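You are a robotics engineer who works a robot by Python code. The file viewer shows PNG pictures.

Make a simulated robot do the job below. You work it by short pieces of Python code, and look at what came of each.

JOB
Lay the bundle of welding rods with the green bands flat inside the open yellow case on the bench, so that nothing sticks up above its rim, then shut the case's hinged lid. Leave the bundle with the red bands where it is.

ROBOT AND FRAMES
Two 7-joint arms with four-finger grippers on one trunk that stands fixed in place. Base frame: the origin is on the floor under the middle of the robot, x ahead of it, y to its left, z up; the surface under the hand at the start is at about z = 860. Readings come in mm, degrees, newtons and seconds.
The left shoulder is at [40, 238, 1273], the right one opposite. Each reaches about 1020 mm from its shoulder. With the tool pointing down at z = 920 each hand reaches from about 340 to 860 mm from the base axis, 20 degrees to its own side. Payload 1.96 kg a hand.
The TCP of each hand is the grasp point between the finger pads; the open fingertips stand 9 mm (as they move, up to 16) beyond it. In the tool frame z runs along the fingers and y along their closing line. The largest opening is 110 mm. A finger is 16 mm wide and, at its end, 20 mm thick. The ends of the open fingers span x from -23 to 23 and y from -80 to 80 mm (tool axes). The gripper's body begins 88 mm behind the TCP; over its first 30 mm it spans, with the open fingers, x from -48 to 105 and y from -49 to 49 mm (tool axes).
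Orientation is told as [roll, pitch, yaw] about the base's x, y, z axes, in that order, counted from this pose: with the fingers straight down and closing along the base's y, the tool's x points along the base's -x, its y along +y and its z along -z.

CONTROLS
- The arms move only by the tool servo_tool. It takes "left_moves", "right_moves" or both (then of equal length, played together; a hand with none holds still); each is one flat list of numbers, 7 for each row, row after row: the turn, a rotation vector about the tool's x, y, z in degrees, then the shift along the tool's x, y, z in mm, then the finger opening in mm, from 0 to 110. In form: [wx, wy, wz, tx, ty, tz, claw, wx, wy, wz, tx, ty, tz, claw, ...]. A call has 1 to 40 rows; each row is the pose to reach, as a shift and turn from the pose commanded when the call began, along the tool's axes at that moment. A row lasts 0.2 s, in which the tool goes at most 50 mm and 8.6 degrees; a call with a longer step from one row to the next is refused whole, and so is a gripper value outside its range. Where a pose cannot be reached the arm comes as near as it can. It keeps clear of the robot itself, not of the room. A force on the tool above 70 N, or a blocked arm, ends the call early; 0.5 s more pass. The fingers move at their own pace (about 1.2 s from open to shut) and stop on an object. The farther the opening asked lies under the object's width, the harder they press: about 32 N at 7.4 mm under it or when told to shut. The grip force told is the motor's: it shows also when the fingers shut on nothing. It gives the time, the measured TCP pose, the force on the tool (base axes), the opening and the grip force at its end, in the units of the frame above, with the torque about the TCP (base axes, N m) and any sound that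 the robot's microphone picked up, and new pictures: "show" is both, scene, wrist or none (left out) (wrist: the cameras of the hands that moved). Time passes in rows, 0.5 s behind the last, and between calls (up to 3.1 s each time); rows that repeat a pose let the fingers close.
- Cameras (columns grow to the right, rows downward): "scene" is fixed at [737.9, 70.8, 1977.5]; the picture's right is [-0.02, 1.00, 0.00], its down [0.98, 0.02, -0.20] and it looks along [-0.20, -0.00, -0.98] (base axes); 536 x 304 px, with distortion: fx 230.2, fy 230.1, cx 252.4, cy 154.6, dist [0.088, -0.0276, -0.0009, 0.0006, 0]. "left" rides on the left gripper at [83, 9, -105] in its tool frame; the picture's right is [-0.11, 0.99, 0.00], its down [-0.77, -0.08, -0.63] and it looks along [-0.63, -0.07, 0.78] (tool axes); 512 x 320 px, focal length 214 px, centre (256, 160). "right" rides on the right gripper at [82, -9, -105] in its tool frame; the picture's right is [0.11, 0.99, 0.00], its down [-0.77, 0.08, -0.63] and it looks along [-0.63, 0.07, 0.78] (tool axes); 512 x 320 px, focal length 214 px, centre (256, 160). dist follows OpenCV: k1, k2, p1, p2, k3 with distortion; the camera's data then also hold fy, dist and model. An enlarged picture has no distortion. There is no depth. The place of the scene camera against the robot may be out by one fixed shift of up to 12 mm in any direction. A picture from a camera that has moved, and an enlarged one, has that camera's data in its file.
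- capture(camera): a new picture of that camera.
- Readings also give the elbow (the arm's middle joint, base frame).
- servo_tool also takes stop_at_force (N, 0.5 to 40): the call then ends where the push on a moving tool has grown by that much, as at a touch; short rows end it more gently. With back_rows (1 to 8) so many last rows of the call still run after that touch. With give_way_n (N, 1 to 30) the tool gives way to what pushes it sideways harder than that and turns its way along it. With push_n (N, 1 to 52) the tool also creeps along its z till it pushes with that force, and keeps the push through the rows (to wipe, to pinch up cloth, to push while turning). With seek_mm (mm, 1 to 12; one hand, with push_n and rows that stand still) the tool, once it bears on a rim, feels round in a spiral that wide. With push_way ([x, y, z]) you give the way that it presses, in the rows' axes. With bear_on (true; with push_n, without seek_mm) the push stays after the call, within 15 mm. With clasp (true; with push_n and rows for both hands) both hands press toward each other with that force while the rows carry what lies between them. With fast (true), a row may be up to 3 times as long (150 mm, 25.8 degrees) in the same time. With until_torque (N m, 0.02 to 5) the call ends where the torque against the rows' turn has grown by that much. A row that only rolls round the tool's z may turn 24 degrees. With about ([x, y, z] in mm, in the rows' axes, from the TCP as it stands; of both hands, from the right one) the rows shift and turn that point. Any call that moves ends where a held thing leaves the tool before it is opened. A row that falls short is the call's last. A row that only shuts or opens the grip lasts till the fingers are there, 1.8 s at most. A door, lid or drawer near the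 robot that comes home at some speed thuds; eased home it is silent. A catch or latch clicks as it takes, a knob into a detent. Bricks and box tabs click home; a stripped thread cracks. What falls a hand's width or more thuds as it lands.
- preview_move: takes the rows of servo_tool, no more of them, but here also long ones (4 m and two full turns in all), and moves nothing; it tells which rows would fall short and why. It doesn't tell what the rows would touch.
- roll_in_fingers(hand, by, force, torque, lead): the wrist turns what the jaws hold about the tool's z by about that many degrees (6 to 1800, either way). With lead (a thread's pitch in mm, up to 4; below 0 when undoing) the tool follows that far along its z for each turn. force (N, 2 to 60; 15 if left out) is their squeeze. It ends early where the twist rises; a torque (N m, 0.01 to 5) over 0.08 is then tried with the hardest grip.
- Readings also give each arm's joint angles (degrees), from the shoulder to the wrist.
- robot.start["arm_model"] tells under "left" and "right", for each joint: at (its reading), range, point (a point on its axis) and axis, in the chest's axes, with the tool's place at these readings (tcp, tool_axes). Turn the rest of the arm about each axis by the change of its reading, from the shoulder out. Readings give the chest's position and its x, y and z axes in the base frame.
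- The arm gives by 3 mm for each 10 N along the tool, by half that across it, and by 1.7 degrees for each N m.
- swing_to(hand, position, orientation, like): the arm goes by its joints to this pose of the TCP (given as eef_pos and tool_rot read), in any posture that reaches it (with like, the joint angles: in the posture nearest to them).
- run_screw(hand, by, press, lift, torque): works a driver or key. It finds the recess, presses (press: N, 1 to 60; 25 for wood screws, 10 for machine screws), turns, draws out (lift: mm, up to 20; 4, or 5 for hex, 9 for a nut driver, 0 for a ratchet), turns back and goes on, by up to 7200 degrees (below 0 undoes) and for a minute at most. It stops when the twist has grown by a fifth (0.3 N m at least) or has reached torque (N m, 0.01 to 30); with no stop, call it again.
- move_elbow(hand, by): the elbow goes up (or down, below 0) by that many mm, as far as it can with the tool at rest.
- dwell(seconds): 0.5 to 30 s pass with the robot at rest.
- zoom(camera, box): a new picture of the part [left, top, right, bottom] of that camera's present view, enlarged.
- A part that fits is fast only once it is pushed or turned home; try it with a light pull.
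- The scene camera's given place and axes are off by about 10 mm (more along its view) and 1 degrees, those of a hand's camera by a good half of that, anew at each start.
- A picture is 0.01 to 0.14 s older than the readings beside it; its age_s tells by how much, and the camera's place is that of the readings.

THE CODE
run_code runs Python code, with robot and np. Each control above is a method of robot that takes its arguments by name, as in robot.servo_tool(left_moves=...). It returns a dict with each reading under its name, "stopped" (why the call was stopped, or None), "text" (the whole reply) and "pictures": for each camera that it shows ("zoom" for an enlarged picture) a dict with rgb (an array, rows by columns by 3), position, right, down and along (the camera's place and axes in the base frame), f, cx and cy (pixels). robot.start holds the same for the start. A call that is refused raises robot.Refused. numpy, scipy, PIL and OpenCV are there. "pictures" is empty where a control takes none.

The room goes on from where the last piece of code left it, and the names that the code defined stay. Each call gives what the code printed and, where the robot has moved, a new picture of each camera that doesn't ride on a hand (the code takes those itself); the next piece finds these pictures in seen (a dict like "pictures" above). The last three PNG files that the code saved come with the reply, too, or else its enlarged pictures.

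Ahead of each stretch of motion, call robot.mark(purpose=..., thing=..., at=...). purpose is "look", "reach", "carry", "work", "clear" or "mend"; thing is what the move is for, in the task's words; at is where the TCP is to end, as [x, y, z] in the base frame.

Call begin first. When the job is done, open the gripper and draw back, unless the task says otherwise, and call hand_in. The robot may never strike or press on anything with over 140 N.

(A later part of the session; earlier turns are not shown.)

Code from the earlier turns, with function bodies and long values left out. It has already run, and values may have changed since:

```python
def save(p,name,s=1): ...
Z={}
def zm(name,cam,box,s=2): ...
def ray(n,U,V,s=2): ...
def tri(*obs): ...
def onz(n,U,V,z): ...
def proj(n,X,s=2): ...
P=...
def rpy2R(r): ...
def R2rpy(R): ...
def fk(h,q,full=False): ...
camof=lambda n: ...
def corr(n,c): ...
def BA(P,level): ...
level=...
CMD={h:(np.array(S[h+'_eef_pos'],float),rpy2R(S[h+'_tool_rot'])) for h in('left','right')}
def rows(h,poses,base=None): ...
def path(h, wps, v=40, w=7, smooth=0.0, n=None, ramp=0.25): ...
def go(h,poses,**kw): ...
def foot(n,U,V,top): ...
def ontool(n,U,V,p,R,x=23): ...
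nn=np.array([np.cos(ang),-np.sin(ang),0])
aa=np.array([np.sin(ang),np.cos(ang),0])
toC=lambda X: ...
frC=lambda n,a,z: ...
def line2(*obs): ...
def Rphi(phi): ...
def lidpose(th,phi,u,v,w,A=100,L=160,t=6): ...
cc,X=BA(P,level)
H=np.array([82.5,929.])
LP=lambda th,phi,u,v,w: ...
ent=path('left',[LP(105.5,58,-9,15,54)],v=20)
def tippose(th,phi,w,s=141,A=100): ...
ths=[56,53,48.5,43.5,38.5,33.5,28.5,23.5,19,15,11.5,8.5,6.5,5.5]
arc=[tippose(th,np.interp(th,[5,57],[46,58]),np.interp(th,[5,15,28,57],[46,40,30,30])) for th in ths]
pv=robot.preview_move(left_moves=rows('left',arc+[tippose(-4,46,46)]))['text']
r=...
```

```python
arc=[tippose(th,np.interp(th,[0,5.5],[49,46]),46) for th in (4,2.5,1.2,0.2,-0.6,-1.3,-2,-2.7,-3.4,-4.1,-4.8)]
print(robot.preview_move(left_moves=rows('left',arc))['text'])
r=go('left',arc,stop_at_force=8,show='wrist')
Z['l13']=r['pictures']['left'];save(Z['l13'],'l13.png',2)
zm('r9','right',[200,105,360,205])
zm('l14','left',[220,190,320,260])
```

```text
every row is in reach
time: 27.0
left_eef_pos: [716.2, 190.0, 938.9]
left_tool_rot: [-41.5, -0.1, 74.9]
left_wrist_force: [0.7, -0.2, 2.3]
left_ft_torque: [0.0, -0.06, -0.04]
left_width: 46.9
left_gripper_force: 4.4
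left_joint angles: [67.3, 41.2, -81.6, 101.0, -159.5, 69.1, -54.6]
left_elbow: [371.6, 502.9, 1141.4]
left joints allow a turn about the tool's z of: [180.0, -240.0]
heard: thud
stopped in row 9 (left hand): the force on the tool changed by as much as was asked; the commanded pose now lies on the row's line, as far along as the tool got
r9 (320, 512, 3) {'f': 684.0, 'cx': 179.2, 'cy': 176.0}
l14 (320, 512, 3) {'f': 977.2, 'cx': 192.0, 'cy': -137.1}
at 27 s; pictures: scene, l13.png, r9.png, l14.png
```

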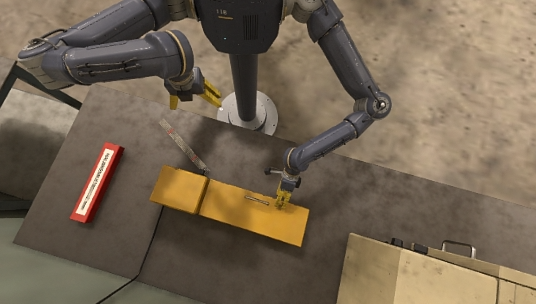

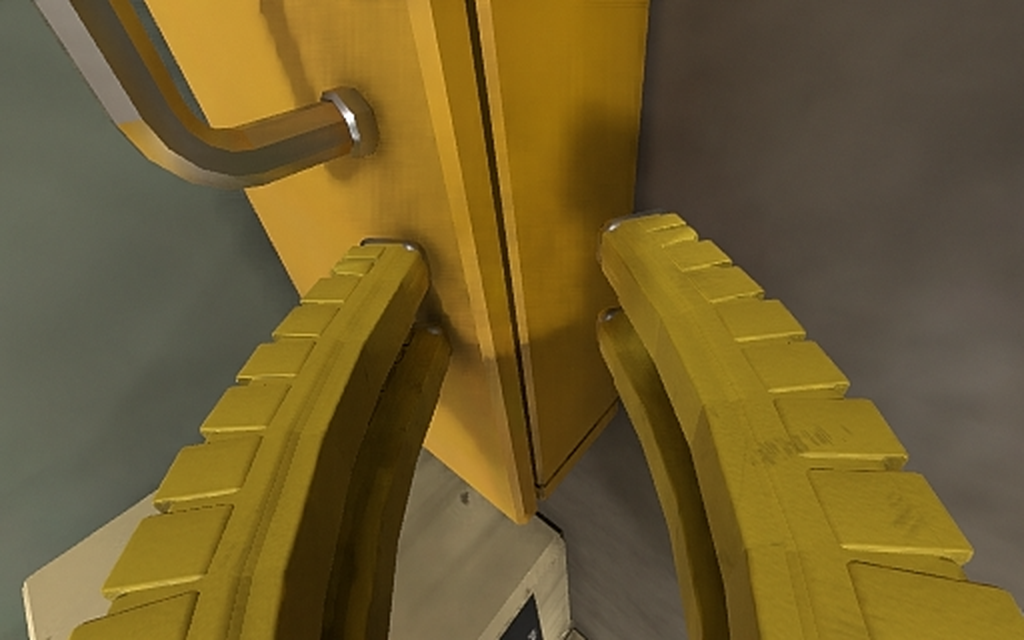

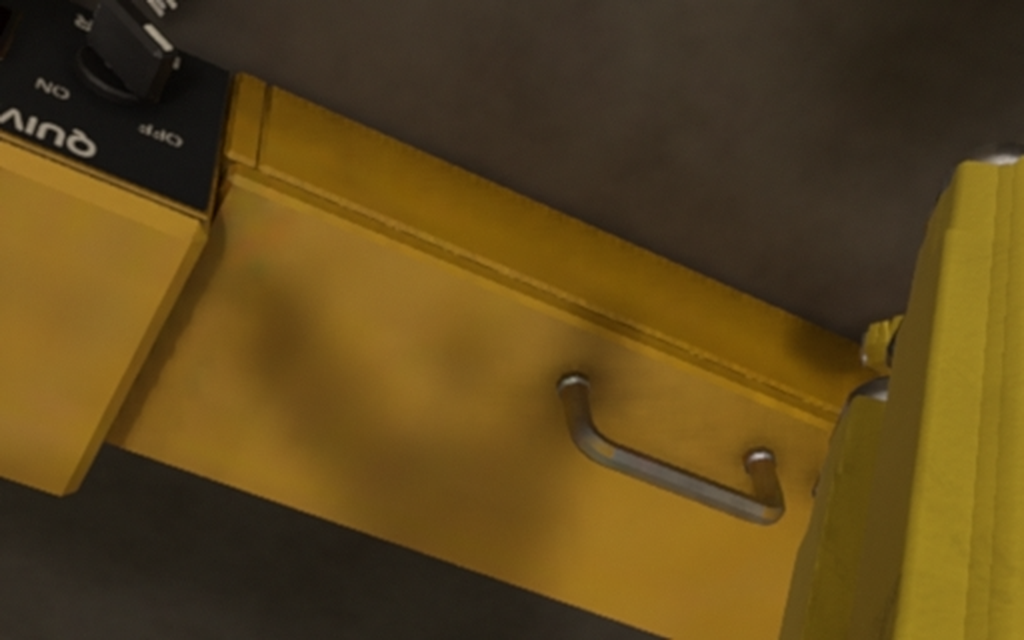

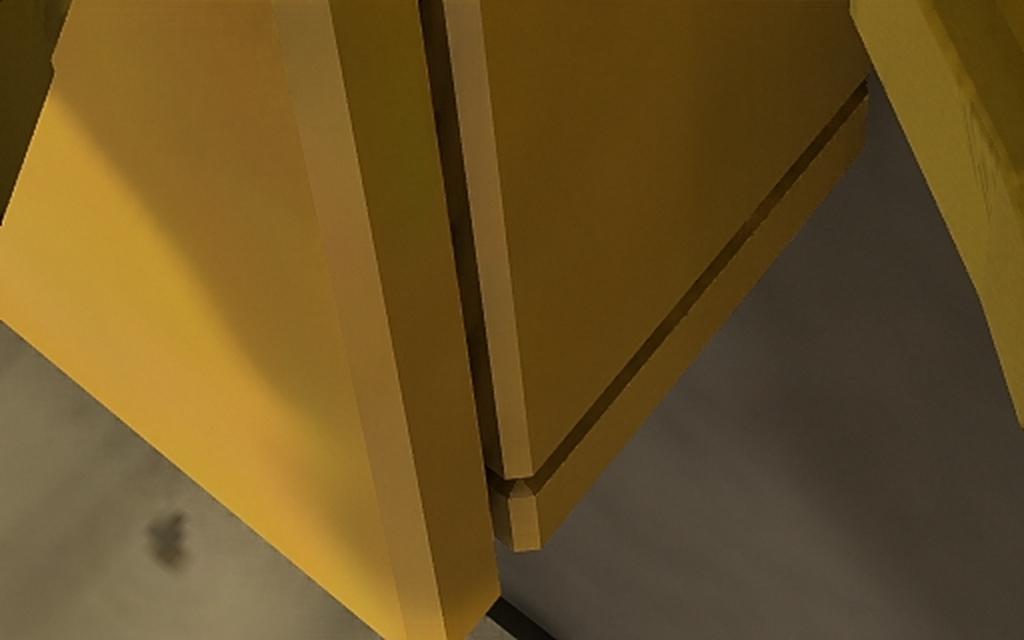

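```python
zm('s8','scene',[180,160,330,270])
C={n:corr(n,cc) for n in Z}
def atn(n,U,V,nv):
    o,d=ray(C[n],U,V);o=toC(o);d=np.array([d@nn,d@aa,d[2]]);return o+d*(nv-o[0])/d[0]
print('lid front face top/bottom',atn('l14',331,5,-79),atn('l14',419,5,-79),'wall face top',atn('l14',481,5,-79))
print('right cam: lid top front',atn('r9',400,247,-76),'lid top back',atn('r9',400,547,77))
```

```text
s8 (306, 536, 3) {'f': 652.7, 'cx': 260.7, 'cy': -15.3}
lid front face top/bottom [-79. 126. 943.] [-79.  133.6 934.6] wall face top [-79.  139.5 928. ]
right cam: lid top front [ -76.  -150.6  938.7] lid top back [ 77.  -71.2 946.5]
at 27 s; pictures: s8.png
```

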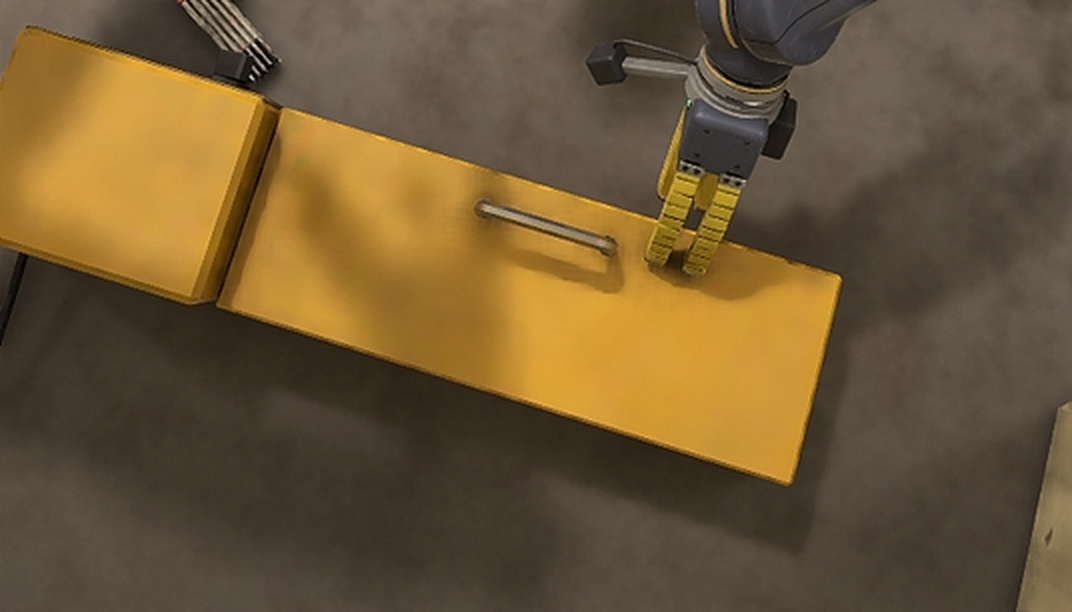

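```python
p,R=CMD['left']
end=frC(-215,125,1120)
ps=path('left',[(p-45*R[:,2],R,50),(end,Rphi(70),110)],v=36,smooth=0.4)
pv=robot.preview_move(left_moves=rows('left',ps))['text'];print(pv)
if pv=='every row is in reach':
    robot.mark(purpose='clear',thing="the case's hinged lid",at=[float(v) for v in end])
    r=go('left',ps,show='wrist')
    save(r['pictures']['left'],'l15.png',2)
    zm('r10','right',[200,105,360,205])
    zm('s9','scene',[140,105,330,285])
```

```text
every row is in reach
time: 29.3
left_eef_pos: [601.0, 245.3, 1120.3]
left_tool_rot: [-19.5, 0.2, 75.0]
left_wrist_force: [0.3, 0.2, 0.3]
left_ft_torque: [0.02, 0.02, 0.04]
left_width: 109.9
left_gripper_force: 0.1
left_joint angles: [92.1, 50.2, -83.0, 113.7, -131.3, 101.7, -72.9]
left_elbow: [348.2, 557.9, 1290.4]
left joints allow a turn about the tool's z of: [110.0, -270.0]
r10 (320, 512, 3) {'f': 684.0, 'cx': 179.2, 'cy': 176.0}
s9 (306, 536, 3) {'f': 398.7, 'cx': 297.0, 'cy': 85.4}
at 29 s; pictures: scene, l15.png, r10.png, s9.png
```

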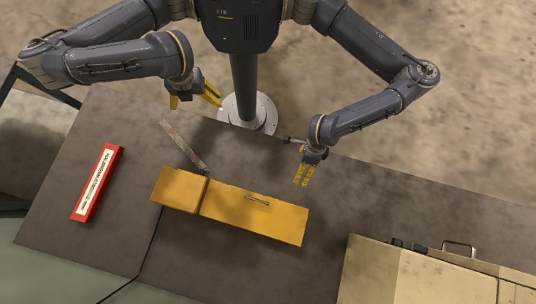

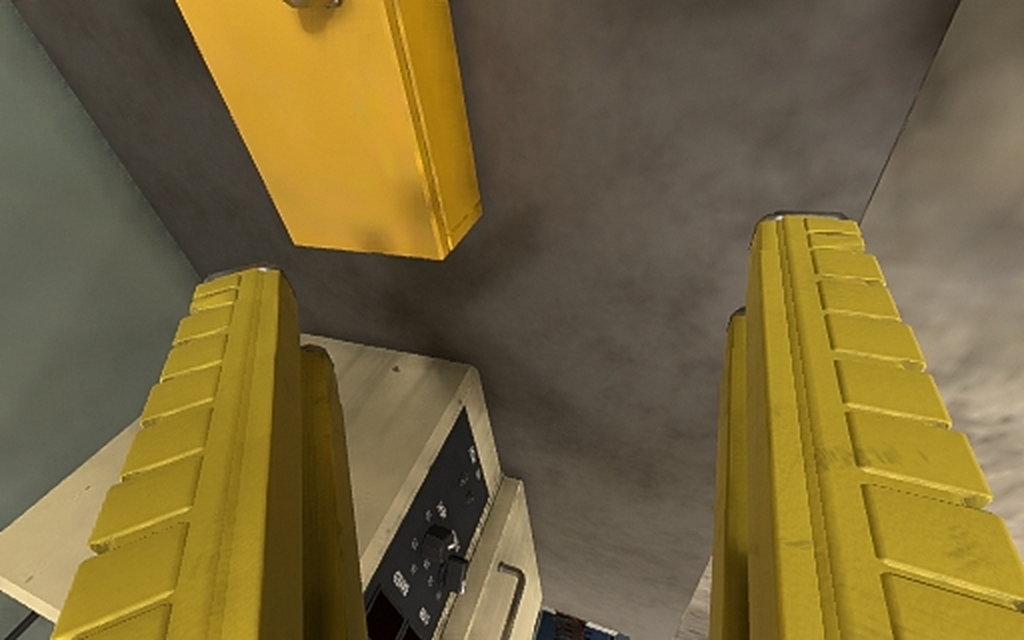

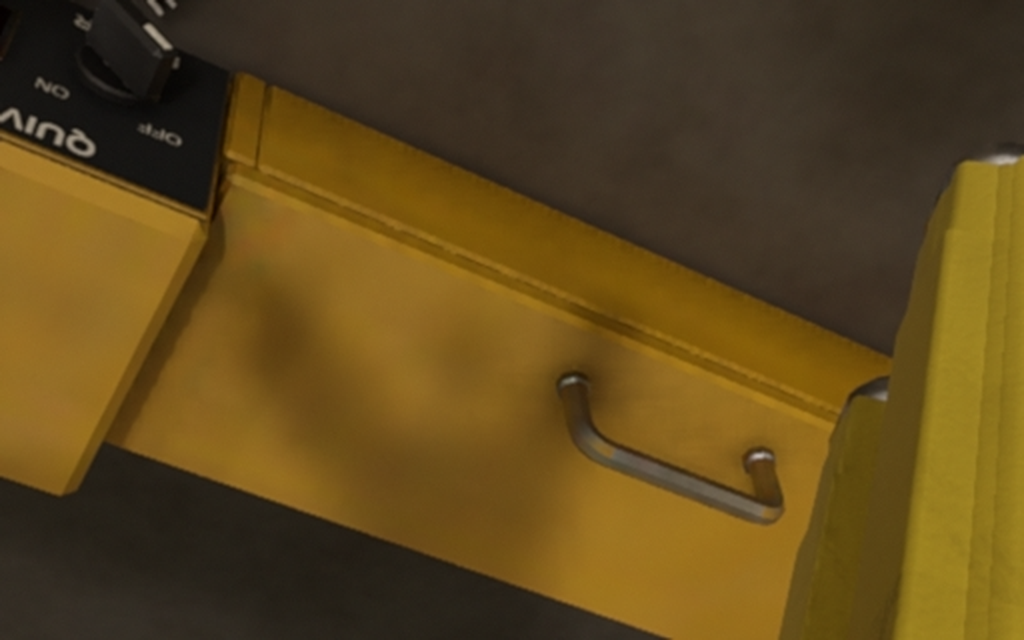

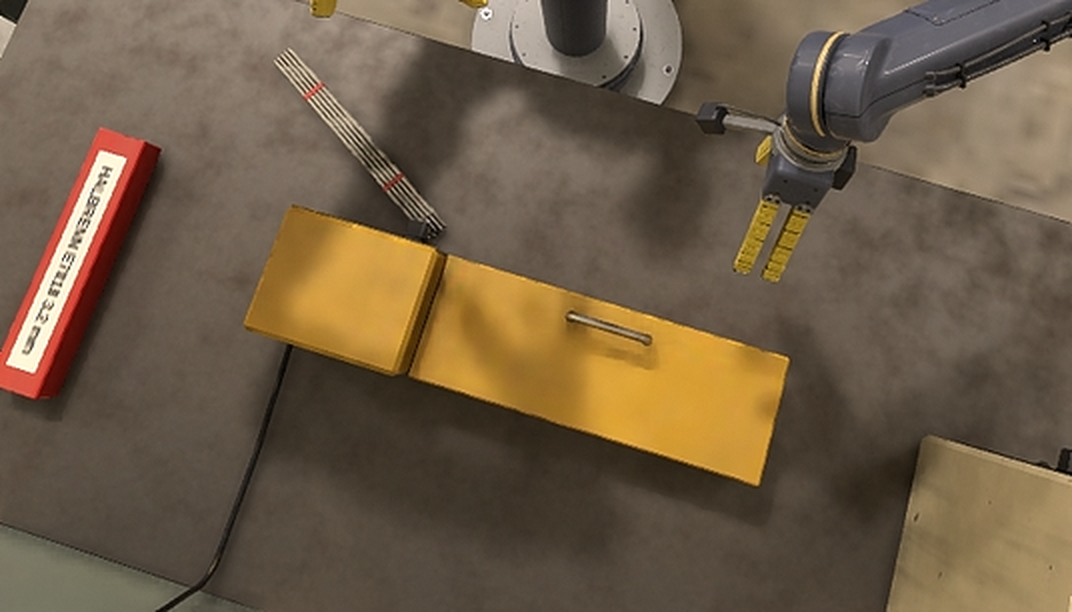

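Request:
hand_in()

```text
Handed in.
```

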